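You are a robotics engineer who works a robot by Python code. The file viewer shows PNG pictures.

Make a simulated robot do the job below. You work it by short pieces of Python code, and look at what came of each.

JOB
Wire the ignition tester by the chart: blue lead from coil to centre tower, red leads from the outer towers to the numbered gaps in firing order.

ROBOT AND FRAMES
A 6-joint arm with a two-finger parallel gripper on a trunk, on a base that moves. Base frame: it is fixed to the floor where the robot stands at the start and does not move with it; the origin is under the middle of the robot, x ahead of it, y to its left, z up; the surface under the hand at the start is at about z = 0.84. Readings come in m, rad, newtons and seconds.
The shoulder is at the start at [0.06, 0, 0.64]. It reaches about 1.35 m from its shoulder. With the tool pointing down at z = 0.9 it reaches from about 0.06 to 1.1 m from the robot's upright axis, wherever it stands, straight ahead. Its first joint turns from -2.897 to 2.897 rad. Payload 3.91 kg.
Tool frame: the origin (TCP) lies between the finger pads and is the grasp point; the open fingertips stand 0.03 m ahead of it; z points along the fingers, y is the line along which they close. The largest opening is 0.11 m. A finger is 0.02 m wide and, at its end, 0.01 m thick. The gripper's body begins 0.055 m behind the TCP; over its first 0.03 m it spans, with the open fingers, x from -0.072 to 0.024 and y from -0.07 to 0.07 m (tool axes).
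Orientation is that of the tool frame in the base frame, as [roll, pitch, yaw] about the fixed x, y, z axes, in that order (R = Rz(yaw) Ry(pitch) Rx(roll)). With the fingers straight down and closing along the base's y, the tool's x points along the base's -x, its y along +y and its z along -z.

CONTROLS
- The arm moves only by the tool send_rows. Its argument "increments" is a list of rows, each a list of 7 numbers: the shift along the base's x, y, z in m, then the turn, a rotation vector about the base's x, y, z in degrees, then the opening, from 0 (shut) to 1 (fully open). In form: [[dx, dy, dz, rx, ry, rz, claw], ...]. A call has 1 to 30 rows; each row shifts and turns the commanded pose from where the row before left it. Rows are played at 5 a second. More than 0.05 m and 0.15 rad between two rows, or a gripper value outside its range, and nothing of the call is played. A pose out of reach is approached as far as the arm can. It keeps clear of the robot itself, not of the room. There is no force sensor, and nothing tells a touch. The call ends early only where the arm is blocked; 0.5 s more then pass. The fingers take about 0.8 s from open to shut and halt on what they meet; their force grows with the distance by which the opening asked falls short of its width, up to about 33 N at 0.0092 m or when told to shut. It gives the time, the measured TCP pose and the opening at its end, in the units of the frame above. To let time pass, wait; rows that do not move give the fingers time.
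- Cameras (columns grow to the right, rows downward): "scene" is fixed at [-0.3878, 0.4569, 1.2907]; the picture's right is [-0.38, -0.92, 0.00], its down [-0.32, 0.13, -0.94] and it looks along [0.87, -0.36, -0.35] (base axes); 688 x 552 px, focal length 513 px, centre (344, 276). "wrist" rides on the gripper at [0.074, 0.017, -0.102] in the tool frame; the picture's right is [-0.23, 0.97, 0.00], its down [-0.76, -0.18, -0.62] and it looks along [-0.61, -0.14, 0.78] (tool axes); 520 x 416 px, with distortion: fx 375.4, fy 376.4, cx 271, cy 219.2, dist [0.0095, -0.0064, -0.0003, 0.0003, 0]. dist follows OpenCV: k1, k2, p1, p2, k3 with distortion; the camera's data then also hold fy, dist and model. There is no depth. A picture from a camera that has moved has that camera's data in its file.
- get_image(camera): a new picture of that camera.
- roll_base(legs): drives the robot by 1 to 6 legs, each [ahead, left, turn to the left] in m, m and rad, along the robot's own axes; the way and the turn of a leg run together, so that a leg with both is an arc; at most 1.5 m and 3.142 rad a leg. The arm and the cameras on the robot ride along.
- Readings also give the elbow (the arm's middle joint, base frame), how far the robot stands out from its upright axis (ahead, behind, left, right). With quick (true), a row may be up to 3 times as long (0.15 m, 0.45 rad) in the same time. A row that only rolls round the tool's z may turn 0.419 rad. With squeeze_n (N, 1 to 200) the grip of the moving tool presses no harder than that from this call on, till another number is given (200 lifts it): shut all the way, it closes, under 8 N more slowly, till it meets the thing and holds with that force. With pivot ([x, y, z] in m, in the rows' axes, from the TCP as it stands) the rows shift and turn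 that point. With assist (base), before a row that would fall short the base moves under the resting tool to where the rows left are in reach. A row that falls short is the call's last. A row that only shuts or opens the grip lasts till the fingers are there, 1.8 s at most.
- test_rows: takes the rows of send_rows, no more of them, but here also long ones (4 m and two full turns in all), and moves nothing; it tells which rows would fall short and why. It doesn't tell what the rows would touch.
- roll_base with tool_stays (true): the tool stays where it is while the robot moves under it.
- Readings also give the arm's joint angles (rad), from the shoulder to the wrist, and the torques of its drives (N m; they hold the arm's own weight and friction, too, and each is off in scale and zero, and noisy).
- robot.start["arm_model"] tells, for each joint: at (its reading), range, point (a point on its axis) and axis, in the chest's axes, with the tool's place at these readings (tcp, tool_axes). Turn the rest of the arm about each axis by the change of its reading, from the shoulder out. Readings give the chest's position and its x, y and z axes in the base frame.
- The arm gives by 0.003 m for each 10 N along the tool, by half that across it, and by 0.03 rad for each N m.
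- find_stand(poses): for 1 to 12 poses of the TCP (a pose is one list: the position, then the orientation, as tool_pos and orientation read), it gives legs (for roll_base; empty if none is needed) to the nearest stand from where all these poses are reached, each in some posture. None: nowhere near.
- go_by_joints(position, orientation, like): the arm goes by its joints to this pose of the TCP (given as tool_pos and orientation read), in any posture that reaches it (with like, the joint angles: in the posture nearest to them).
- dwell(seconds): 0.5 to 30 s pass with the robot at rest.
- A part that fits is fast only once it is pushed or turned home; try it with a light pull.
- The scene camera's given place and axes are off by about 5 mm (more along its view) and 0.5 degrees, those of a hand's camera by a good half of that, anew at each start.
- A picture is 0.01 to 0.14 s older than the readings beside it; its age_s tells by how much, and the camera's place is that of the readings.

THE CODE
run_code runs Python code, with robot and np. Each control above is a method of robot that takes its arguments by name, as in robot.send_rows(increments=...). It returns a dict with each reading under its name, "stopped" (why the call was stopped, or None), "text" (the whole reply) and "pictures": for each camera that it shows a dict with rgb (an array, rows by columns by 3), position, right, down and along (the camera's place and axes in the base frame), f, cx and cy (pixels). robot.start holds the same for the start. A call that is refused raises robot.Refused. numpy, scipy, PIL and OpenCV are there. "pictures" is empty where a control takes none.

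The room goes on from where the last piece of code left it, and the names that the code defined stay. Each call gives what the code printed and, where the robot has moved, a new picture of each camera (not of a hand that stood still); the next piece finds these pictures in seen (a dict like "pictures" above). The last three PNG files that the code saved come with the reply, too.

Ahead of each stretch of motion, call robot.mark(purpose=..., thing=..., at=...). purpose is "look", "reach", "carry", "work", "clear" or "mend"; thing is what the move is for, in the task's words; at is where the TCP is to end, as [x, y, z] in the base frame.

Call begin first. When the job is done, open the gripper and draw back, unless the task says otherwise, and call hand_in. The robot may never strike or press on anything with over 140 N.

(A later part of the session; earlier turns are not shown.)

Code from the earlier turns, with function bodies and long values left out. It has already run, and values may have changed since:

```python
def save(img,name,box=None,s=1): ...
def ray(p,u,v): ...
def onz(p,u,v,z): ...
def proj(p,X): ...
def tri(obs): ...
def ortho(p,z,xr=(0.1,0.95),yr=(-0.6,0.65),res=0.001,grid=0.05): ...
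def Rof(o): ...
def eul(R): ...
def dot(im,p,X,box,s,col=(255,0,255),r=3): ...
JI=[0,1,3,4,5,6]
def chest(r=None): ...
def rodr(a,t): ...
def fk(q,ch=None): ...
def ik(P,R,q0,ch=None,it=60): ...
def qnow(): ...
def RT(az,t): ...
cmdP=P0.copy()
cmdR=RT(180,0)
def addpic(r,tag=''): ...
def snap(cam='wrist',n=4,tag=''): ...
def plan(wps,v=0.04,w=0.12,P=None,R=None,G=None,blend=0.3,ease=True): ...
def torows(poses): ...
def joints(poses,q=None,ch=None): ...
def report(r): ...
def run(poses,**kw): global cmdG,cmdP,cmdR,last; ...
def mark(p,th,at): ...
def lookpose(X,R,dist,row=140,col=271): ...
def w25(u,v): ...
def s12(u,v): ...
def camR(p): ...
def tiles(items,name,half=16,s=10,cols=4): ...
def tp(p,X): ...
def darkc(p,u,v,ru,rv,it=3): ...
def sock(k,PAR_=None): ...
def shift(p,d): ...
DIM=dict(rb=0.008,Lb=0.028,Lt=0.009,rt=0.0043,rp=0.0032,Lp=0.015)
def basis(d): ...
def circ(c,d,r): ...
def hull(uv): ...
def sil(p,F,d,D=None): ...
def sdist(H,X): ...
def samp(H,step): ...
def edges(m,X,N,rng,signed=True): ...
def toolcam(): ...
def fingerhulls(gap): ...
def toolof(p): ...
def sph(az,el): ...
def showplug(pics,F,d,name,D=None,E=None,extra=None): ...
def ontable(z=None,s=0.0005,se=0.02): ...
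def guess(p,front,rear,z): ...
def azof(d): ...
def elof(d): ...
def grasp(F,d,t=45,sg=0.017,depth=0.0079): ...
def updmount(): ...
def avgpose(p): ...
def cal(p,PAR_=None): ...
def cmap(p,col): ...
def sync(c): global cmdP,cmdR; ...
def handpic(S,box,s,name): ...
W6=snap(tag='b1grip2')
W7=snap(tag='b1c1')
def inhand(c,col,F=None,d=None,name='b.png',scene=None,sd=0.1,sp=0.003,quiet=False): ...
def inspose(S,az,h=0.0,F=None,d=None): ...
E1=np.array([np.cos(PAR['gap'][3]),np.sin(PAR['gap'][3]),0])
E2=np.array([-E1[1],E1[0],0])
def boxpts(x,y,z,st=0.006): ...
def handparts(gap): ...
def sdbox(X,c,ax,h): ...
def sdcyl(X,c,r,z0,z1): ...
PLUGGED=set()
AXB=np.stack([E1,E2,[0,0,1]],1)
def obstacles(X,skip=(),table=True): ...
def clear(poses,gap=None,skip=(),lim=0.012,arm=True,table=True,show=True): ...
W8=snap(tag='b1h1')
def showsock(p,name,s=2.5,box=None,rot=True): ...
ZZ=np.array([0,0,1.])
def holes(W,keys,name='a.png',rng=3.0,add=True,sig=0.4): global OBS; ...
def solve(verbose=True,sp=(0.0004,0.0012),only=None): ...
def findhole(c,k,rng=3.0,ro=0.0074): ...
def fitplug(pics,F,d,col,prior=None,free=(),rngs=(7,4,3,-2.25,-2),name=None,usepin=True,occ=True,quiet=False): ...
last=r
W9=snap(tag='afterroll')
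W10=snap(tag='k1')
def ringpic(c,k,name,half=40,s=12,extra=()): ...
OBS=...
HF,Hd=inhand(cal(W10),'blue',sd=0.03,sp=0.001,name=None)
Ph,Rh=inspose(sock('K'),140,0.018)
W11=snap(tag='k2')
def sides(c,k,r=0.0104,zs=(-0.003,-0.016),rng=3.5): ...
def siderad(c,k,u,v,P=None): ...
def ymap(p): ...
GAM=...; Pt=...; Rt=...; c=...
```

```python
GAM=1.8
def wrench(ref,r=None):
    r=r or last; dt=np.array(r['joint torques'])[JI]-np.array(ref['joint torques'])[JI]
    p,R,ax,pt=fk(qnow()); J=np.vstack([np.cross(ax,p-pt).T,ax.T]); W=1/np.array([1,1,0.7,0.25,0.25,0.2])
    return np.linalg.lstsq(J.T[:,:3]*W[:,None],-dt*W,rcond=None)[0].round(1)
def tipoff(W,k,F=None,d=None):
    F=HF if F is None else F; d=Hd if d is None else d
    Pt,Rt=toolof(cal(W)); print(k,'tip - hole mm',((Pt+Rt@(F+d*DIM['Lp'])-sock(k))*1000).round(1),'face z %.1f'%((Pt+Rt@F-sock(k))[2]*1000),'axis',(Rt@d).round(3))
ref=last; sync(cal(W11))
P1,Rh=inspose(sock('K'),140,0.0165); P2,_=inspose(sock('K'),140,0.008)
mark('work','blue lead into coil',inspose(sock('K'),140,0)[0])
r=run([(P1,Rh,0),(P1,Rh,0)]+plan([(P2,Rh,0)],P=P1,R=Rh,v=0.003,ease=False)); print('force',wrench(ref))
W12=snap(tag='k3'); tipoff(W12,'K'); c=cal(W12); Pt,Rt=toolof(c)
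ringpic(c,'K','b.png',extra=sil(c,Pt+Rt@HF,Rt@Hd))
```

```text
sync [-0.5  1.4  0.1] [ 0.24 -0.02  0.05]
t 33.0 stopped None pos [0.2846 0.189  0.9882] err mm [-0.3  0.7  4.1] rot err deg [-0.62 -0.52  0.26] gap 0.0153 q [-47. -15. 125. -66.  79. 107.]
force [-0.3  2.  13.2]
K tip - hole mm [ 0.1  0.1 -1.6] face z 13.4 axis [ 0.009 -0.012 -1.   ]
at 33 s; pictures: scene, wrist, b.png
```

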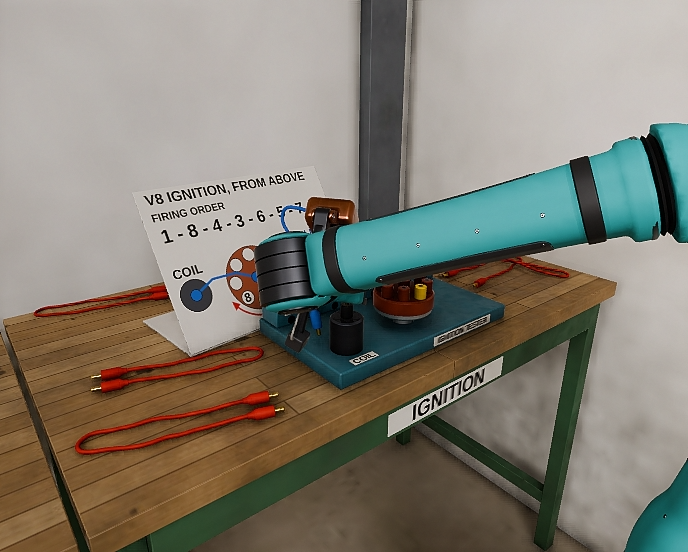

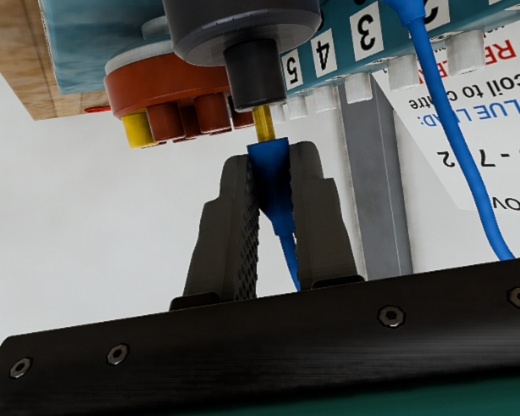

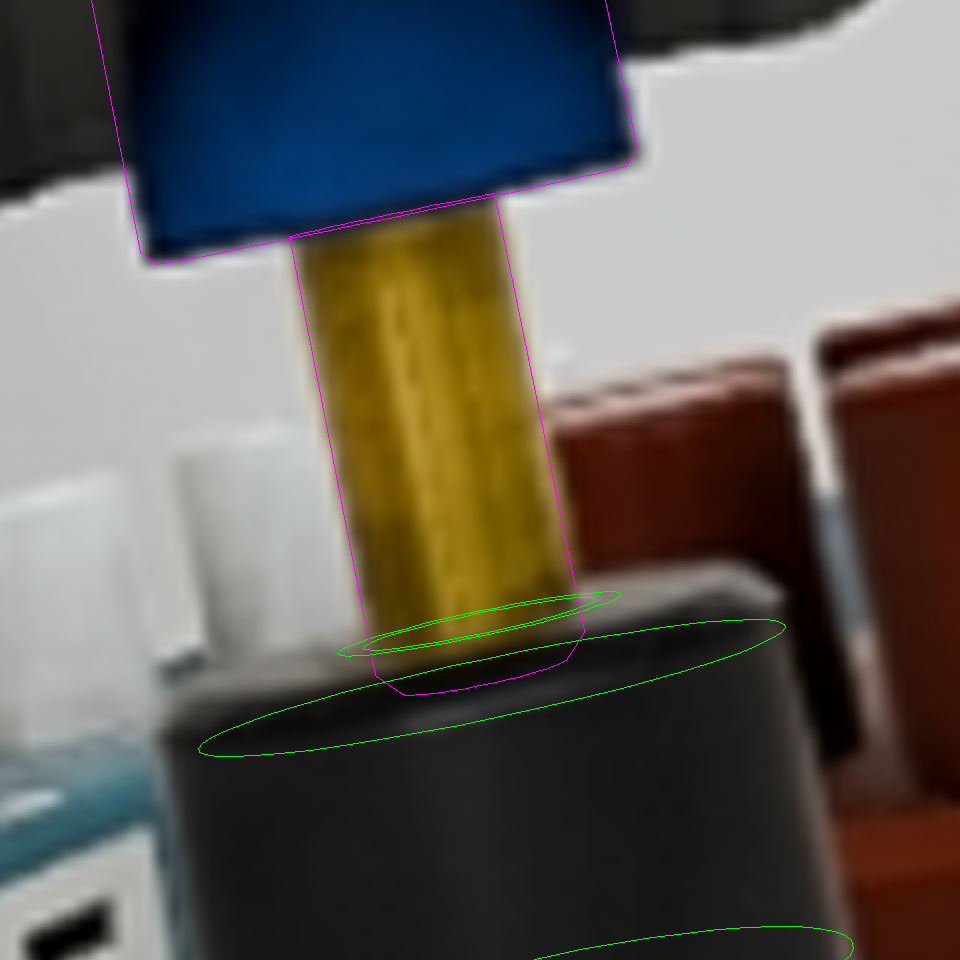

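```python
P3,_=inspose(sock('K'),140,0.004)
r=run(plan([(P3,Rh,0)],v=0.002,ease=False)); print('force',wrench(ref))
W13=snap(tag='k4'); tipoff(W13,'K'); c=cal(W13); Pt,Rt=toolof(c)
ringpic(c,'K','b.png',extra=sil(c,Pt+Rt@HF,Rt@Hd))
```

```text
t 35.0 stopped None pos [0.2852 0.1881 0.9813] err mm [ 0.3 -0.2  1.2] rot err deg [-0.52 -0.45  0.14] gap 0.0153 q [-47. -15. 126. -66.  78. 107.]
force [3.7 3.5 5.4]
K tip - hole mm [ 0.5 -0.1 -8.8] face z 6.2 axis [ 0.009 -0.009 -1.   ]
at 35 s; pictures: scene, wrist, b.png
```

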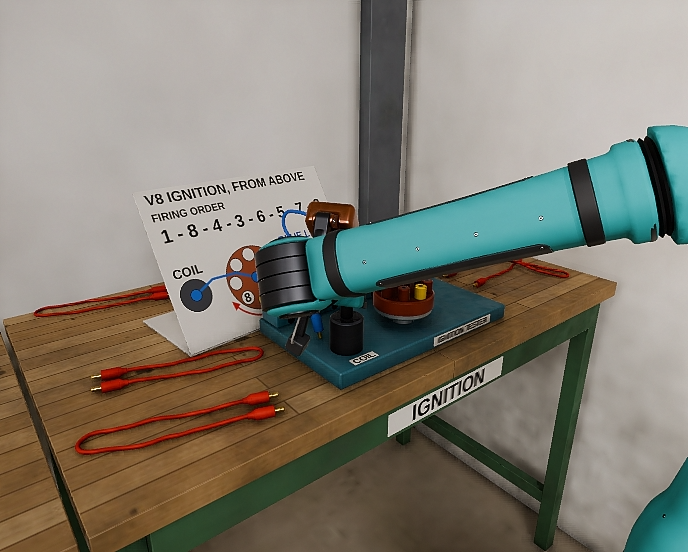

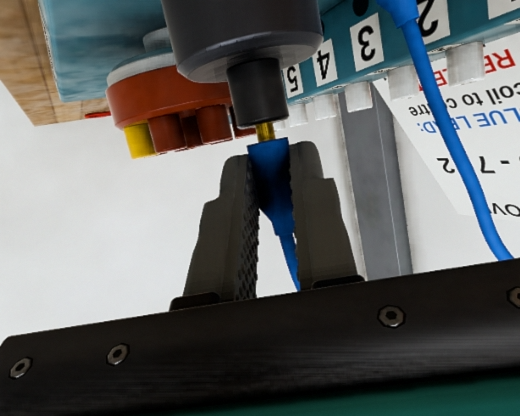

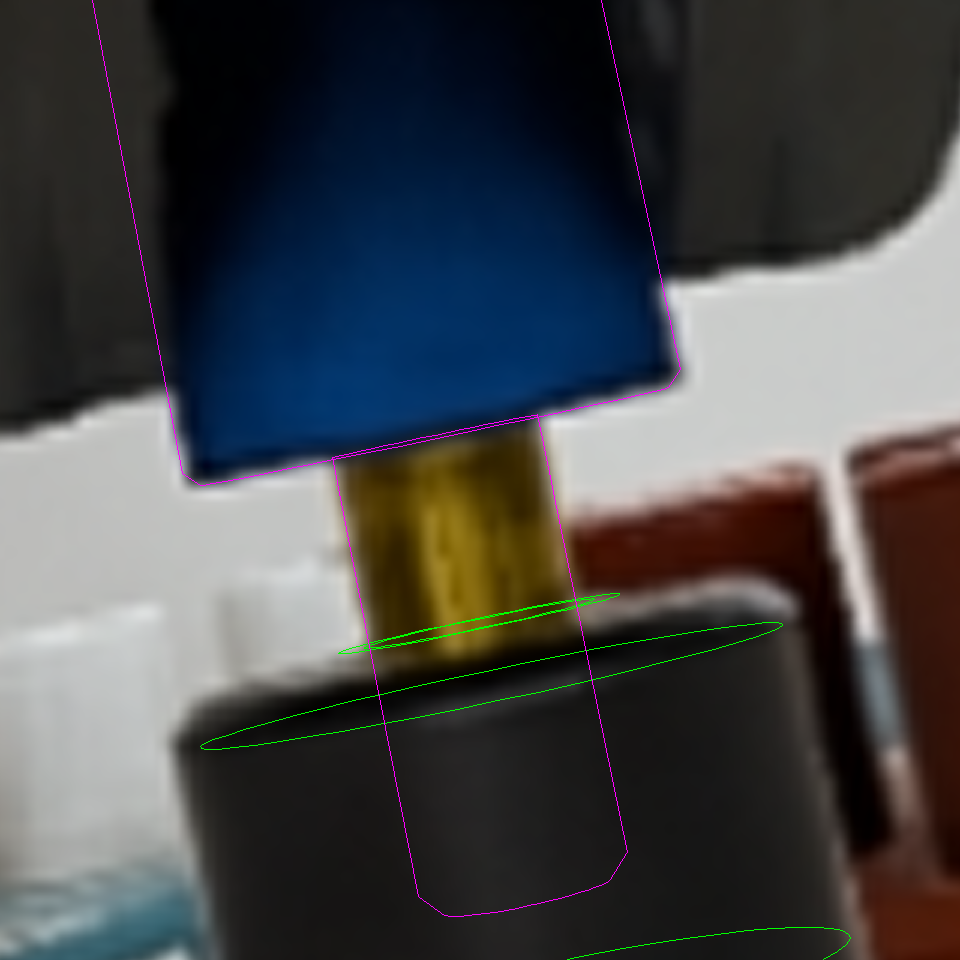

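```python
P4,_=inspose(sock('K'),140,-0.008)
r=run(plan([(P4,Rh,0)],v=0.003,ease=False)); print('force',wrench(ref))
W14=snap(tag='k5'); tipoff(W14,'K'); c=cal(W14); Pt,Rt=toolof(c)
ringpic(c,'K','b.png',extra=sil(c,Pt+Rt@HF,Rt@Hd))
```

```text
t 36.2 stopped None pos [0.2847 0.1876 0.9745] err mm [-0.2 -0.7  6.4] rot err deg [-0.68 -0.84 -0.12] gap 0.0153 q [-47. -15. 126. -67.  78. 109.]
force [ 4.6 -0.2 24.9]
K tip - hole mm [  0.1  -0.9 -15.7] face z -0.7 axis [ 0.015 -0.012 -1.   ]
at 36 s; pictures: scene, wrist, b.png
```

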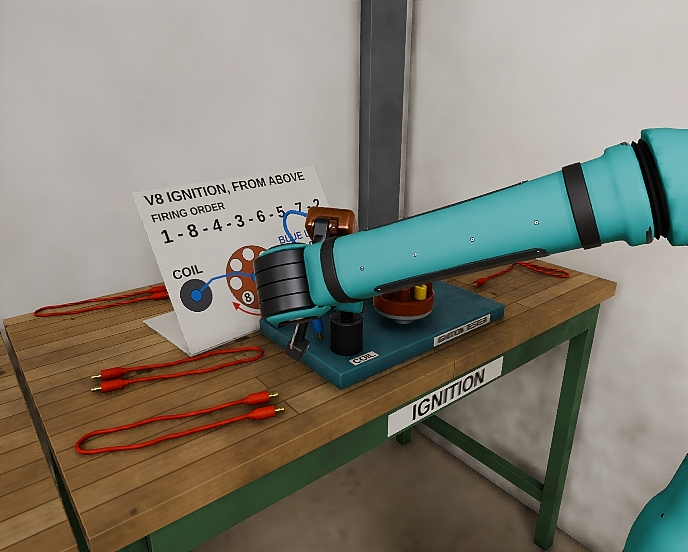

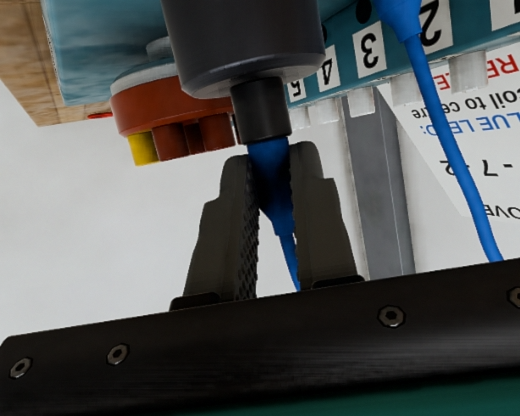

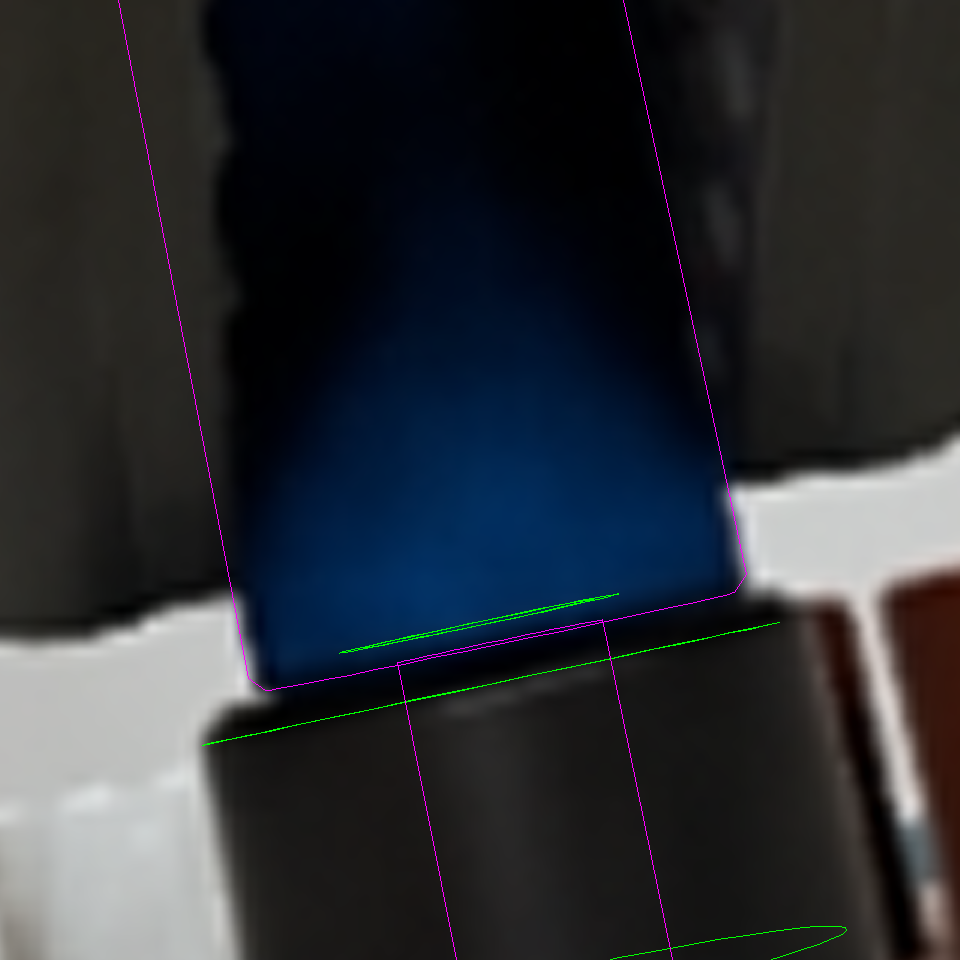

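```python
P5,_=inspose(sock('K'),140,0.0012)
r=run(plan([(P5,Rh,0)],v=0.004,ease=False)); print('force',wrench(ref))
W15=snap(tag='k6'); tipoff(W15,'K'); c=cal(W15); Pt,Rt=toolof(c)
ringpic(c,'K','b.png',extra=sil(c,Pt+Rt@HF,Rt@Hd))
S15=snap('scene',4,'k6'); save(S15['rgb'],'c.png',(250,190,400,380),6)
```

```text
t 37.0 stopped None pos [0.2852 0.1874 0.9749] err mm [ 0.3 -0.9 -2.4] rot err deg [-0.37 -0.06 -0.06] gap 0.0153 q [-47. -15. 126. -66.  78. 108.]
force [ 0.9  1.2 -3.5]
K tip - hole mm [  1.   -1.  -15.4] face z -0.4 axis [-0.    -0.006 -1.   ]
at 37 s; pictures: scene, wrist, b.png, c.png
```

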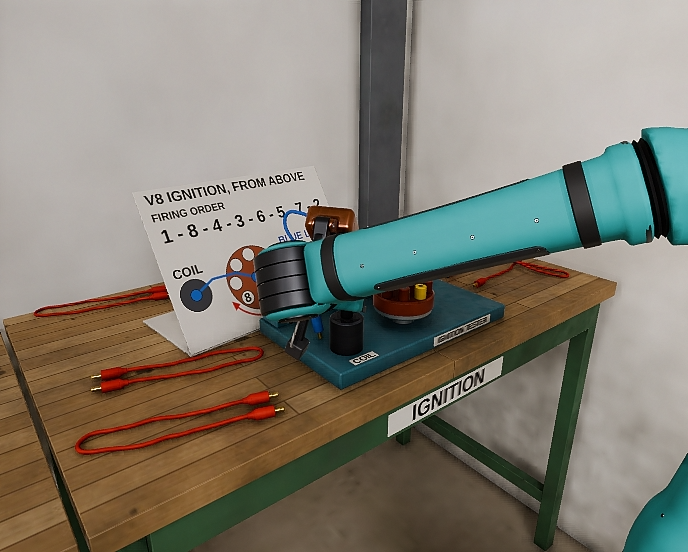

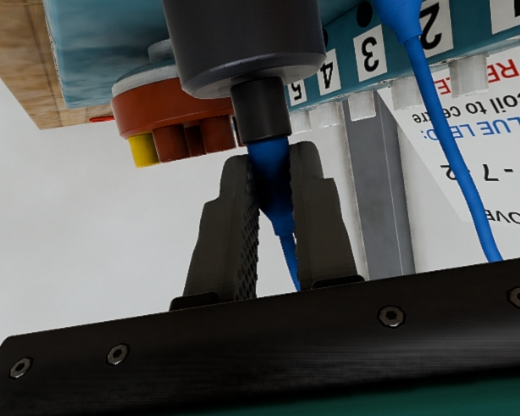

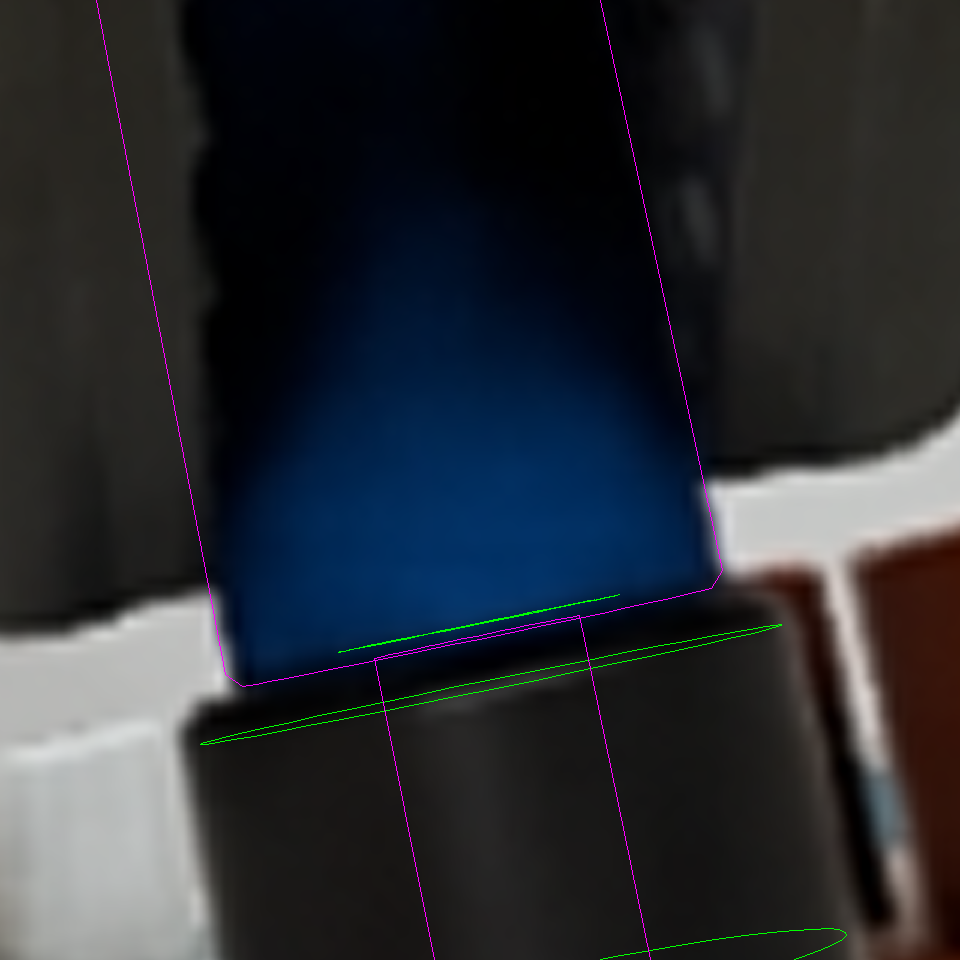

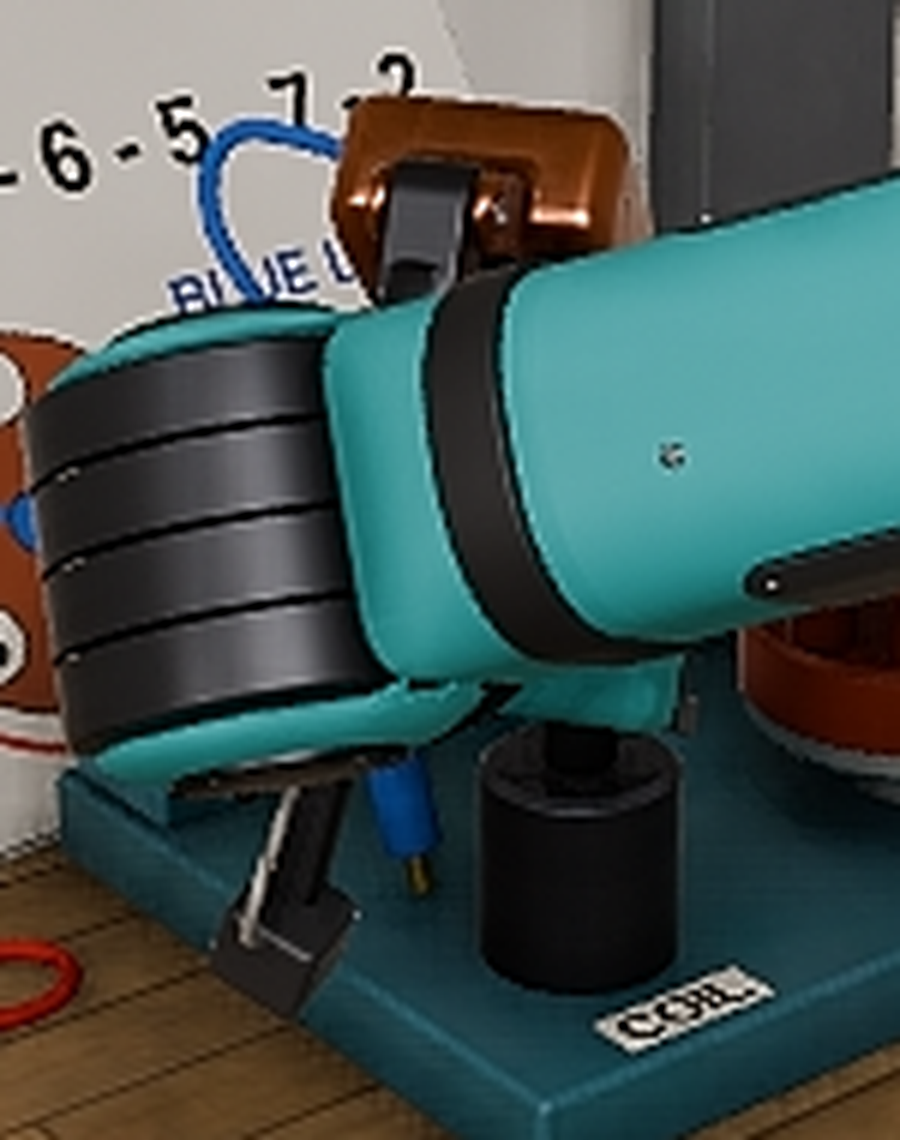

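```python
PLUGGED.add('K'); c=cal(W15); s=cal(S15)
Ba,e=tri([(c,412.5,36),(s,315.2,312.5)]); print(Ba,e)
o,dd=ray(s,319,332.3); Fa=o+dd*((Ba-o)@dd+0.017); print(Fa,np.linalg.norm(Fa-Ba))
F2,d2,_=fitplug([c,s],Fa,Fa-Ba,'blue',name='a.png')
def tc(X): X=np.array(X)-sock('C'); return np.array([X@E1,X@E2,X[2]]).round(3)
print(tc(F2),tc(sock('K')),F2-sock('K'))
```

```text
[0.3481 0.2124 0.9232] [array([-6.2, -0.5]), array([-1.3, -0.5])]
[0.3451 0.2052 0.8851] 0.03882881532752347
plug F [0.3496 0.2046 0.8876] d [-0.0881 -0.1647 -0.9824] az -118.2 el -79.2 n 41 rms 0.27 {}
[-0.168  0.033 -0.063] [-0.149 -0.02   0.   ] [ 0.0456  0.0326 -0.0637]
at 37 s; pictures: a.png
```

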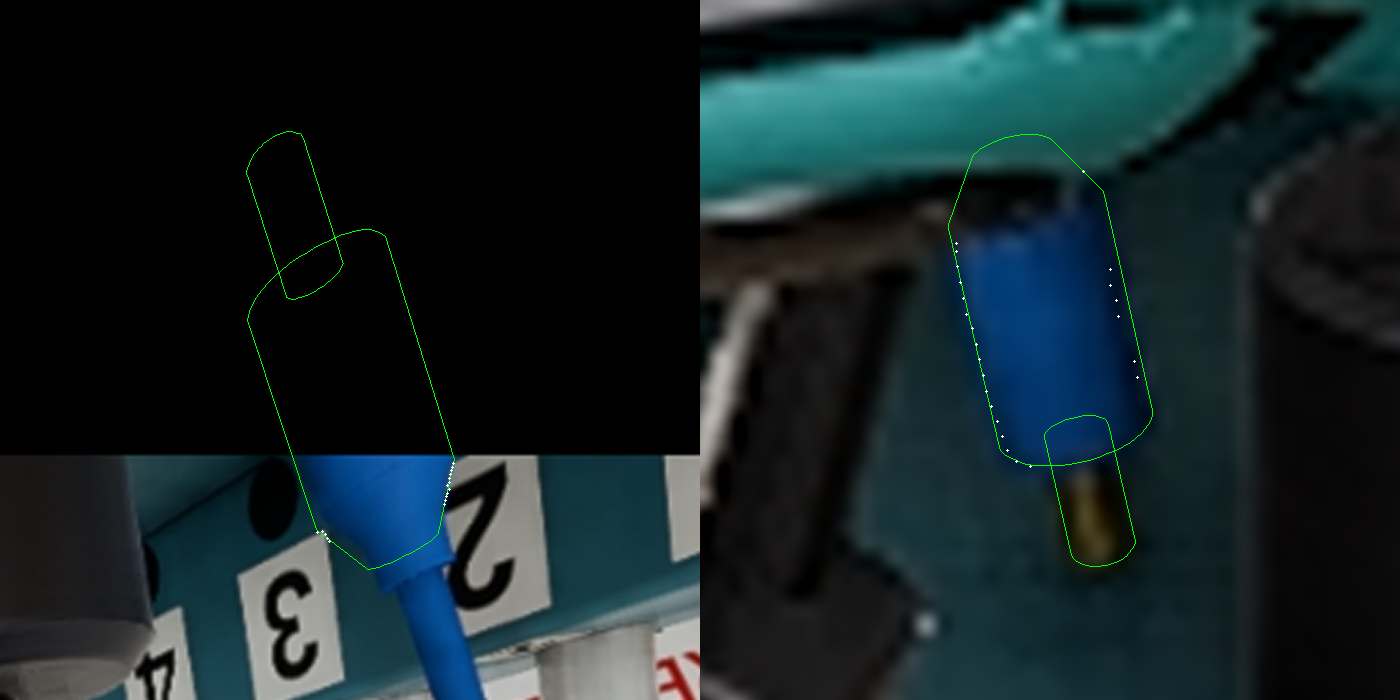

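```python
def hdir(az): return np.array([np.cos(np.radians(az)),np.sin(np.radians(az)),0])
def graspn(F,d,nh,t=28,sg=0.020,depth=0.0078):
    d=d/np.linalg.norm(d); n=nh-d*(nh@d); n/=np.linalg.norm(n); th=np.radians(t)
    x=d*np.cos(th)+n*np.sin(th); z=d*np.sin(th)-n*np.cos(th); R=np.stack([x,np.cross(z,x),z],1)
    return F-d*sg-n*depth-R@np.array([-0.01,0,0.0295]),R,n
def expect(t=28,sg=0.020,depth=0.0078):
    P,R,n=graspn(np.zeros(3),-ZZ,hdir(0),t,sg,depth); return -R.T@P,-R.T@ZZ
F2=np.array([0.352,0.205,0.885]); d2=np.array([-0.06,-0.17,-0.98])
Pg,Rg,n=graspn(F2,d2,hdir(118)); pre=Pg+n*0.04; g=0.03/0.11
Prel=cmdP-[0,0,0.0015]
ps=[(Prel,cmdR,0),(Prel,cmdR,g)]
ps+=plan([(Prel+hdir(140)*0.045+[0,0,0.004],cmdR,g),(pre+[0,0,0.03],Rg,g),(pre,Rg,g)],P=Prel,G=g,v=0.022,w=0.1)
print(np.degrees(joints(ps)).round(0)[[0,-1]]); clear(ps[2:]); clear([(Pg,Rg,g)])
mark('clear','blue lead, first plug',ps[4][0]); r=run(ps[:2]) if False else None
mark('reach','blue lead, second plug',Pg); r=run(ps)
W16=snap(n=1,tag='b2pre'); S16=snap('scene',1,'b2pre'); c=cal(W16); s=cal(S16)
showplug([c,s],F2,d2/np.linalg.norm(d2),'a.png')
```

```text
[[-47. -15. 126. -66.  78. 108.]
 [-49.   5. 117. -60.  97. 120.]]
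close: cam-table 4.0@8, tip-plugK 7.1@0, tip-K 11.1@0
close: tip-coil 6.4@0, cam-table 8.8@0, finger-coil 11.5@0
t 40.7 stopped None pos [0.3229 0.2632 0.9035] err mm [-0.4 -0.7  1.5] rot err deg [-0.5   0.05 -0.16] gap 0.0302 q [-48.   5. 118. -60.  98. 120.]
at 41 s; pictures: scene, wrist, a.png
```

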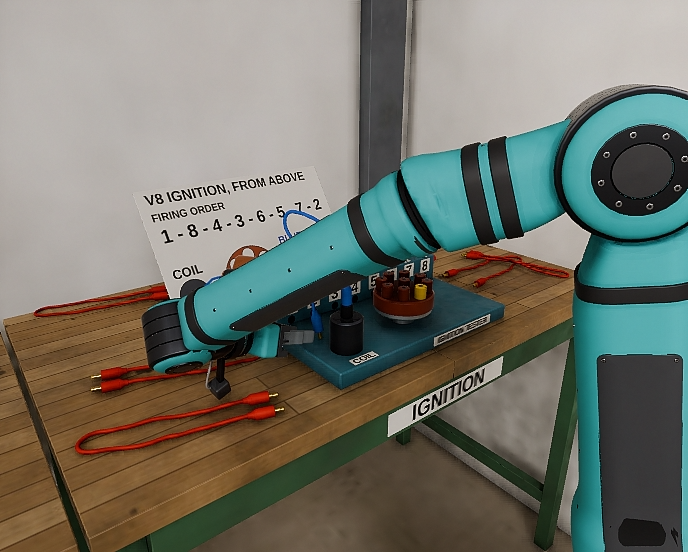

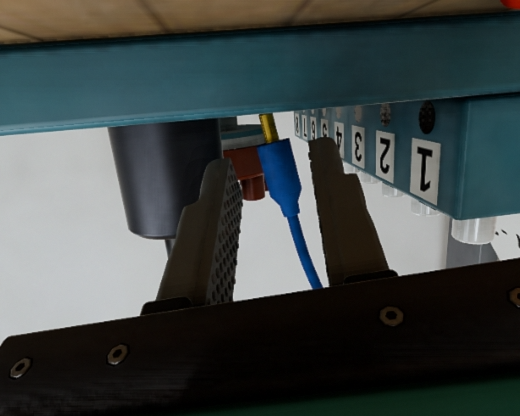

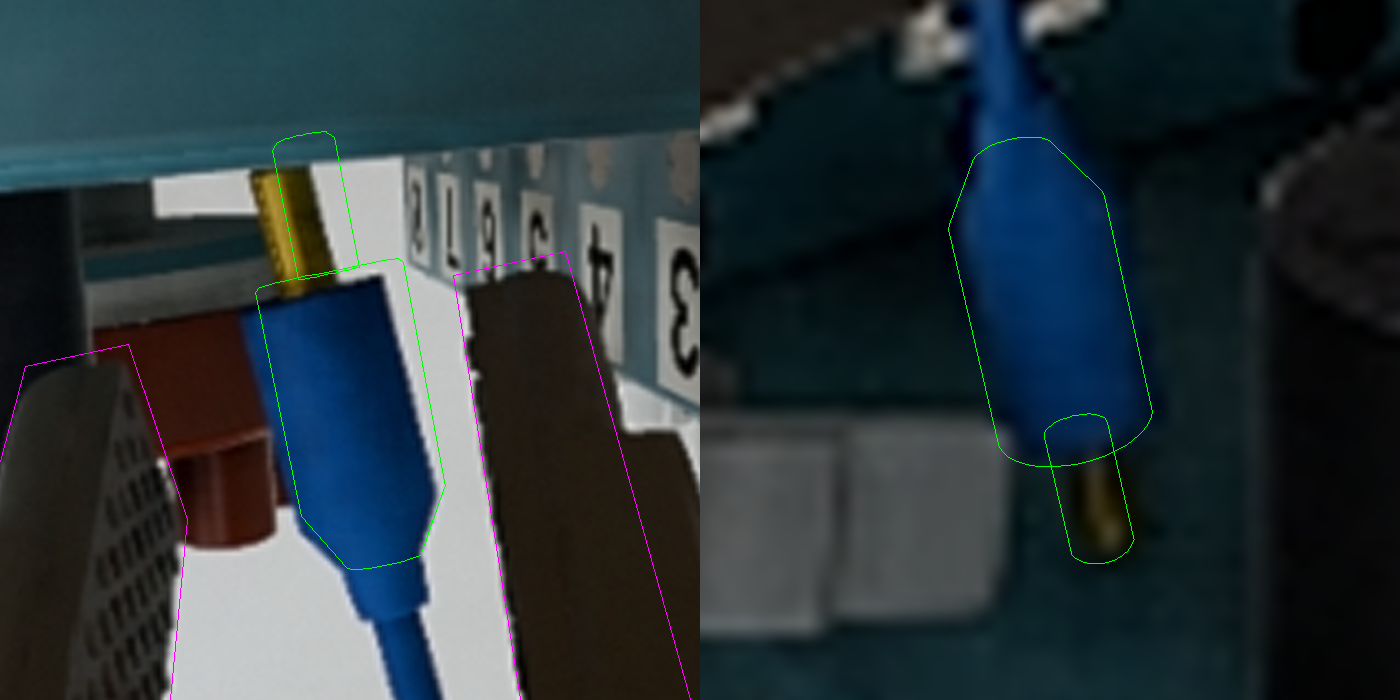

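```python
print(last['joint torques'])
F2,d2,_=fitplug([c,s],F2+[-0.002,0,0.002],d2,'blue',name='a.png',rngs=(9,6,4,3,-2.25,-2))
for t in(28,31):
    Pg,Rg,n=graspn(F2,d2,hdir(118),t=t); print(t,Pg-cmdP,n); clear([(Pg,Rg,g)],lim=0.02)
save(S16['rgb'],'b.png',(130,190,400,430),5)
```

```text
[1.54, -27.69, -1.4, -19.22, -0.92, 0.81, 0.23]
plug F [0.3489 0.2074 0.888 ] d [-0.2334  0.0974 -0.9675] az 157.3 el -75.4 n 204 rms 0.29 {}
28 [ 0.0215 -0.0388  0.0147] [-0.4322  0.8809  0.1929]
close: tip-coil 5.5@0, finger-coil 7.9@0, tip-base 18.5@0
31 [ 0.022  -0.0392  0.0162] [-0.4322  0.8809  0.1929]
close: tip-coil 5.7@0, finger-coil 7.6@0, tip-base 19.1@0
at 41 s; pictures: a.png, b.png
```

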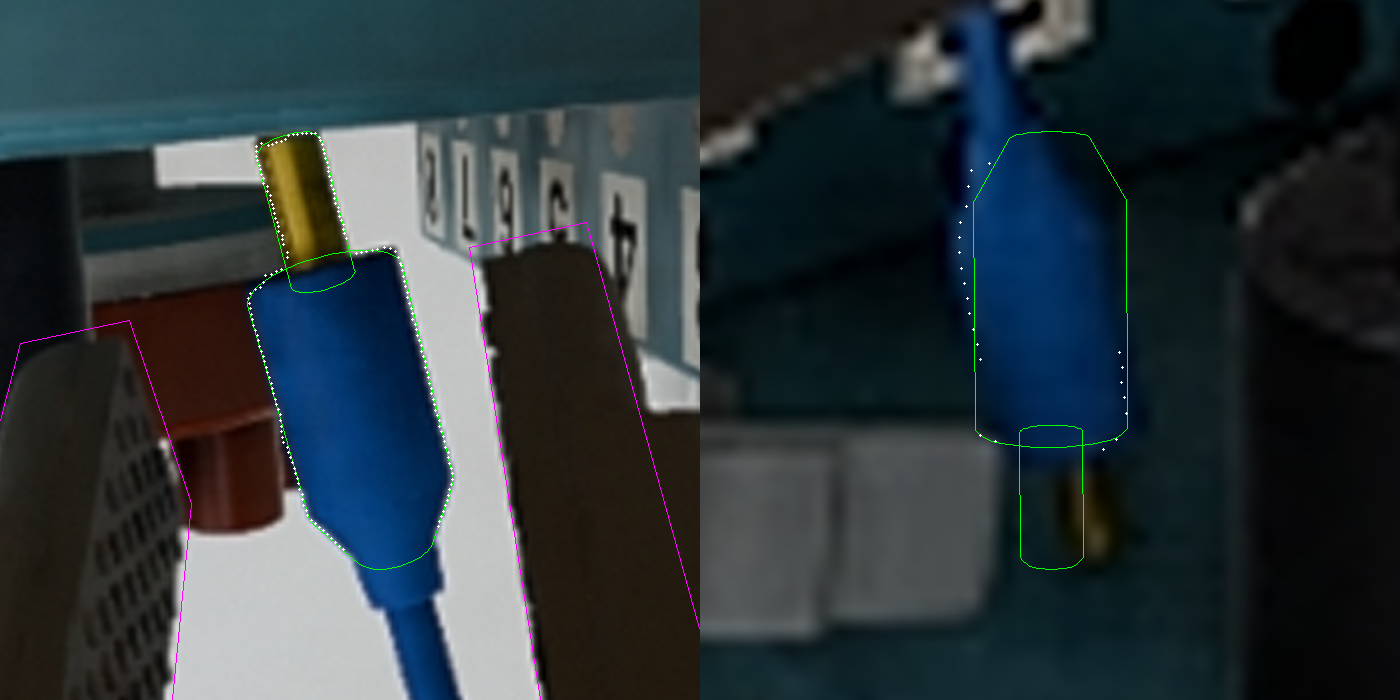

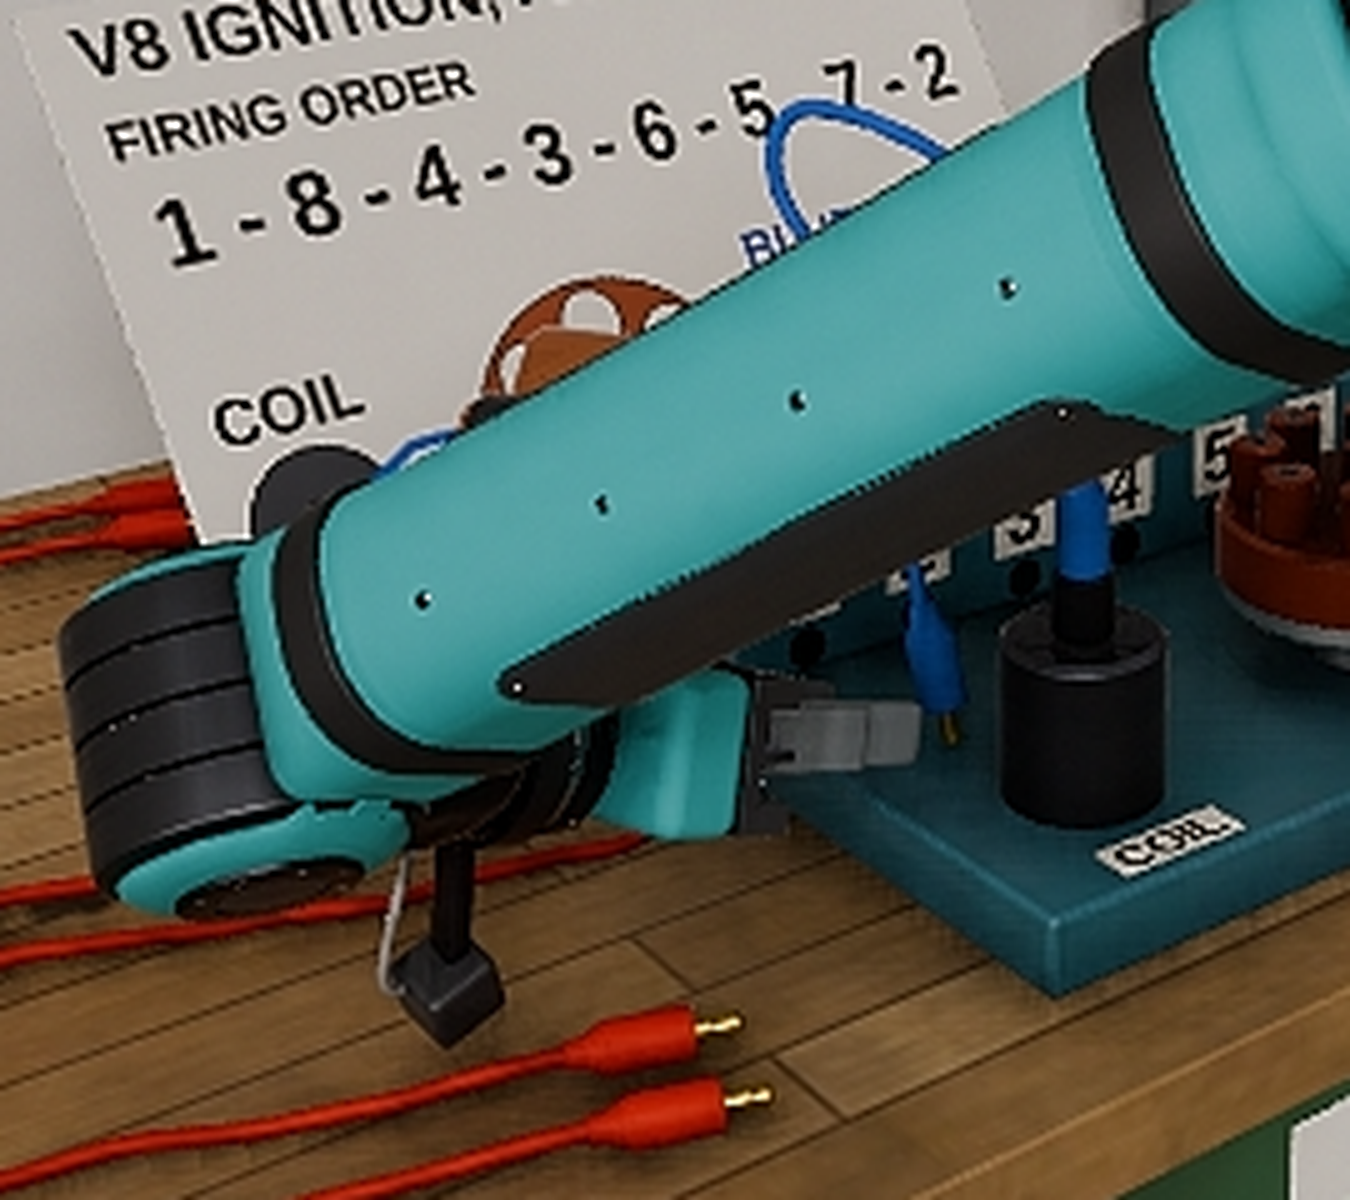

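```python
def ptprior(obs):
    return lambda F,d:list(np.concatenate([(proj(p,F-d*s_)[0]-[u,v])/sg for p,s_,u,v,sg in obs]))
pr=ptprior([(s,-0.015,319.9,338.3,0.3),(s,0.039,313.8,308.5,0.4),(c,0.0395,292.5,215.5,0.7)])
F2,d2,_=fitplug([c,s],np.array([0.350,0.205,0.887]),np.array([-0.1,-0.17,-0.98]),'blue',pr,name='a.png',rngs=(7,5,4,3,-2.25,-2),usepin=False)
for t in(28,31):
    Pg,Rg,n=graspn(F2,d2,hdir(118),t=t); print(t,Pg-cmdP,n); clear([(Pg,Rg,g)],lim=0.02)
```

```text
plug F [0.3495 0.2048 0.8867] d [-0.1558 -0.1191 -0.9806] az -142.6 el -78.7 n 149 rms 0.25 {}
28 [ 0.0193 -0.0359  0.0085] [-0.4747  0.8796 -0.0315]
close: tip-coil 4.8@0, finger-coil 10.5@0, tip-base 16.3@0
31 [ 0.0197 -0.036   0.0101] [-0.4747  0.8796 -0.0315]
close: tip-coil 5.1@0, finger-coil 10.4@0, tip-base 16.7@0
at 41 s; pictures: a.png
```

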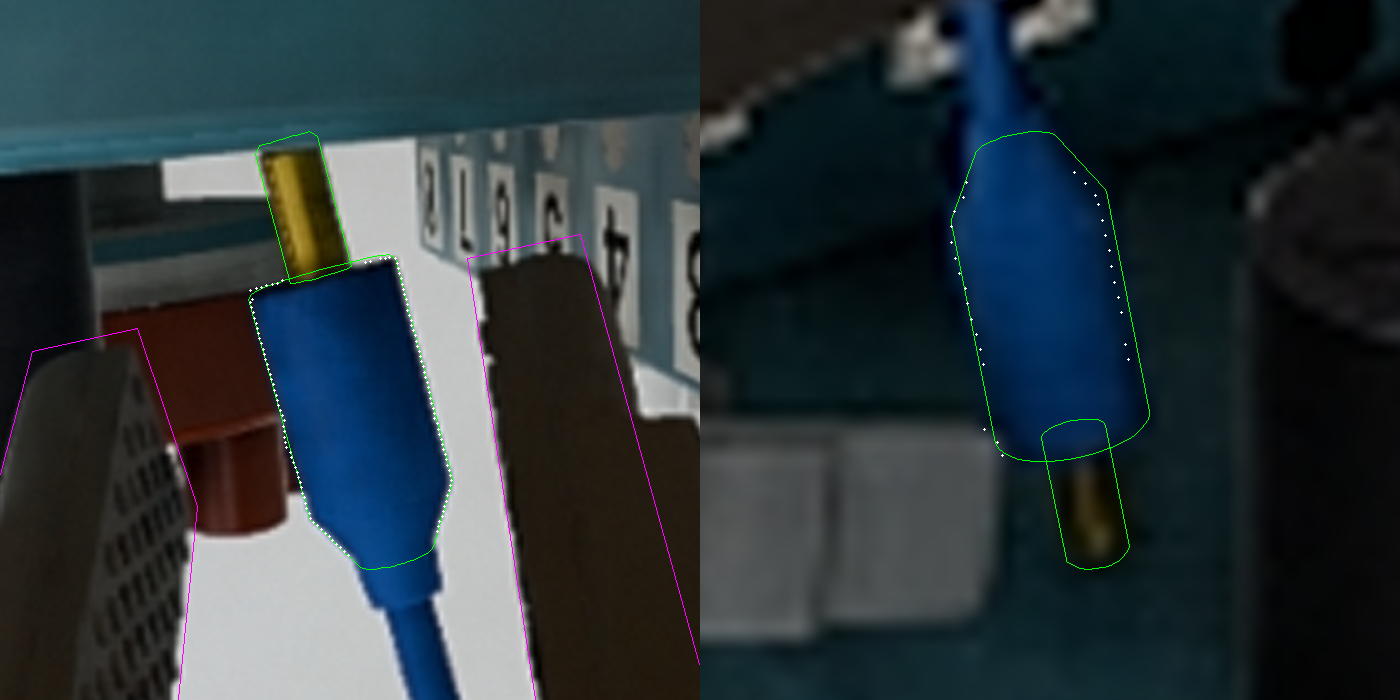

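```python
def go(ps,minc=0.003,allow=(),gap=None,**kw):
    b=clear(ps,gap=gap)
    bad=[(k,round(v[0]*1000,1)) for k,v in b.items() if v[0]<minc and not any(k==a or (a[0]=='*' and a[1]==k[1]) for a in allow)]
    assert not bad,bad
    return run(ps,**kw)
sync(c)
Pg,Rg,n=graspn(F2,d2,hdir(118),t=29,depth=0.008)
ps=plan([(Pg+n*0.02,Rg,g),(Pg,Rg,g)],v=0.014,w=0.06,blend=0.1)
r=go(ps+[(Pg,Rg,g),(Pg,Rg,0)])
W17=snap(tag='b2grip'); S17=snap('scene',4,'b2grip')
HF,Hd=expect(29,depth=0.008); print(HF,Hd)
HF,Hd=inhand(cal(W17),'blue',sd=0.05,sp=0.002,name='a.png')
```

```text
sync [ 0.4 -1.3  1.6] [-0.54  0.04 -0.15]
close: tip-coil 4.8@4, cam-table 9.3@0, finger-coil 10.4@5
t 42.5 stopped None pos [0.3417 0.2282 0.9087] err mm [-1.1  0.4 -2.4] rot err deg [-0.02 -0.13 -0.01] gap 0.0152 q [-44.   3. 117. -57.  94. 113.]
[0.0114 0.     0.0322] [0.8746 0.     0.4848]
plug F [0.3503 0.2047 0.8859] d [-0.1448 -0.1357 -0.9801] az -136.9 el -78.6 n 97 rms 0.18 {}
in hand F [ 0.0101 -0.0001  0.0325] d [0.8658 0.0005 0.5004] angle 30.0 tip [ 0.0231 -0.0001  0.04  ]
at 43 s; pictures: scene, wrist, a.png
```

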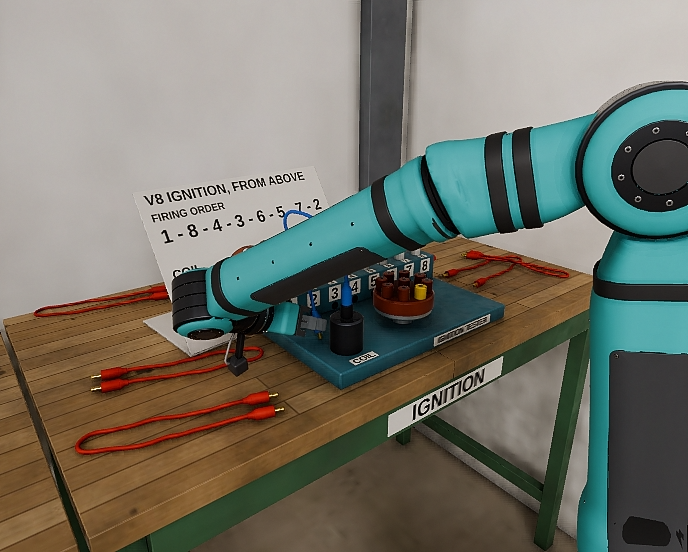

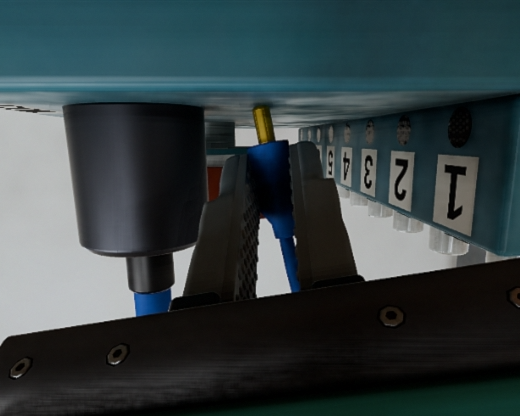

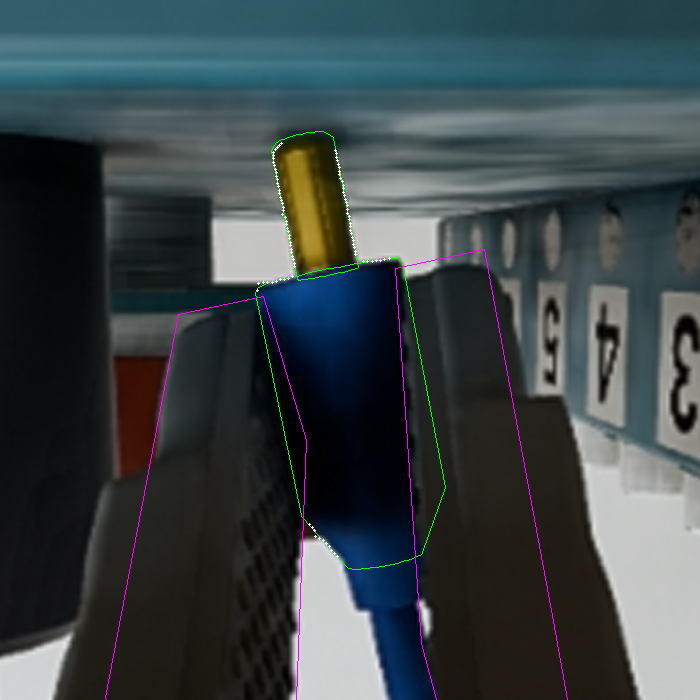

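```python
def wc(e1,e2,z): X=sock('C')+E1*e1+E2*e2; X[2]=z; return X
def atF(X,az): return inspose(X,az,0)
src_obst=obstacles
def obstacles(X,skip=(),table=True):
    O=src_obst(X,skip,table); O['base']=sdbox(X,np.array([0.4096,0.0452,0.855]),AXB,np.array([0.206,0.122,0.016])); return O
for az in(70,75,80,85):
    P,R=inspose(sock('C'),az,-0.001); print(az,np.degrees(joints([(P,R,0)])).round(0),end=' '); clear([(P,R,0)],lim=0.02)
AZ=78
Ph,Rh=inspose(sock('C'),AZ,0.030)
ps=plan([(cmdP+[0.004,0.002,0.04],cmdR,0),(*atF(wc(-0.145,0.06,0.99),104),0),(*atF(wc(-0.05,0.025,1.0),84),0),(Ph+[0,0,0.008],Rh,0),(Ph,Rh,0)],v=0.022,w=0.1)
print(np.degrees(joints(ps)).round(0)); clear(ps,lim=0.02)
```

```text
70 [[-21.   4. 106. -44. 111. 131.]] close: tip-C 0.7@0, cam-G2 1.6@0, tip-T4 11.6@0, tip-T2 12.1@0, finger-T4 13.2@0, finger-T2 13.2@0, tip-T1 13.5@0, tip-T5 14.4@0, finger-T3 15.1@0, tip-T3 15.1@0, cam-bar 17.0@0, tip-T0 19.0@0, finger-T1 19.7@0
75 [[-22.   3. 108. -47. 108. 128.]] close: tip-C 0.7@0, cam-G2 7.2@0, tip-T4 11.9@0, tip-T2 12.6@0, tip-T1 13.2@0, finger-T4 13.3@0, finger-T2 13.3@0, tip-T3 14.7@0, finger-T3 14.8@0, tip-T5 15.0@0, finger-T1 17.7@0, tip-T0 18.0@0, cam-bar 19.4@0
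80 [[-23.   2. 109. -49. 105. 126.]] close: tip-C 0.7@0, tip-T4 12.2@0, tip-T1 12.9@0, tip-T2 13.2@0, finger-T2 13.7@0, finger-T4 13.9@0, tip-T3 14.3@0, finger-T3 14.3@0, tip-T5 15.7@0, finger-T1 15.9@0, tip-T0 17.0@0, body-plugK 17.7@0
85 [[-24.   0. 111. -51. 102. 123.]] close: tip-C 0.7@0, body-plugK 9.2@0, tip-T1 12.5@0, tip-T4 12.5@0, tip-T3 13.6@0, finger-T3 13.9@0, tip-T2 14.0@0, finger-T2 14.1@0, finger-T1 14.5@0, finger-T4 15.0@0, tip-T0 16.2@0, tip-T5 16.5@0
[[-43.   2. 115. -57.  94. 112.]
 [-43.   2. 114. -57.  95. 110.]
 [-42.   2. 111. -56.  97. 111.]
 [-41.   2. 109. -55.  99. 113.]
 [-40.   2. 106. -54. 101. 115.]
 [-38.   3. 104. -53. 102. 117.]
 [-36.   3. 104. -52. 104. 119.]
 [-34.   3. 104. -52. 106. 120.]
 [-31.   3. 103. -51. 107. 121.]
 [-29.   3. 103. -50. 109. 122.]
 [-27.   2. 104. -49. 109. 122.]
 [-25.   2. 105. -49. 109. 123.]
 [-23.   1. 106. -49. 109. 124.]
 [-22.   1. 106. -49. 108. 124.]]
close: tip-coil 12.9@0, finger-coil 17.9@0
at 43 s; pictures: none, as the robot has not moved
```

```python
AZ=80
Ph,Rh=inspose(sock('C'),AZ,0.030)
ps=plan([(cmdP+[0.004,0.002,0.04],cmdR,0),(*atF(wc(-0.145,0.06,0.99),104),0),(*atF(wc(-0.05,0.025,1.0),85),0),(Ph+[0,0,0.008],Rh,0),(Ph,Rh,0)],v=0.022,w=0.1)
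mark('carry','blue lead, second plug',inspose(sock('C'),AZ,0)[0]); r=go(ps)
W18=snap(tag='c1'); S18=snap('scene',4,'c1')
holes(W18,['C','T0','T1','T2','T3','T4','T5','T7'],rng=4,sig=0.3,name='a.png'); solve(1,only=['c_c1'])
HF,Hd=inhand(cal(W18),'blue',sd=0.04,sp=0.0015,name='b.png'); tipoff(W18,'C')
```

```text
close: 
t 45.9 stopped None pos [0.368  0.0559 1.0035] err mm [-0.8 -0.9 -2.4] rot err deg [-0.11  0.12  0.27] gap 0.0152 q [-23.   1. 107. -50. 107. 123.]
C [ 2.  -0.4] 0.24; T0 [ 2.3 -0.4] 0.15; T1 [ 2.2 -0.5] 0.25; T2 [ 2.6 -0.6] 0.14; T3 [ 2.6 -0.5] 0.19; T4 [ 2.2 -0.4] 0.21; T5 [ 1.9 -0.3] 0.41; T7 [ 1.8 -0.5] 0.55; 
wrist c1 C(0.0,-0.0) T0(-0.4,-0.0) T1(0.1,0.0) T2(0.0,0.1) T3(0.0,0.0) T4(0.0,-0.0) T5(0.0,-0.1) T7(-0.1,0.1)
c_c1 [-0.0006  0.0002 -0.0002 -0.0002 -0.0011 -0.0006] +- [0.2 0.2 0.2 0.9 1.  0.9]
plug F [0.3636 0.0327 0.9791] d [-0.0105 -0.0253 -0.9996] az -112.5 el -88.4 n 115 rms 0.10 {}
in hand F [ 0.0095 -0.0002  0.0333] d [ 0.8532 -0.0034  0.5216] angle 31.4 tip [ 0.0223 -0.0003  0.0412]
C tip - hole mm [-1.3 -1.7 13.2] face z 28.2 axis [-0.01  -0.025 -1.   ]
at 46 s; pictures: scene, wrist, a.png, b.png
```

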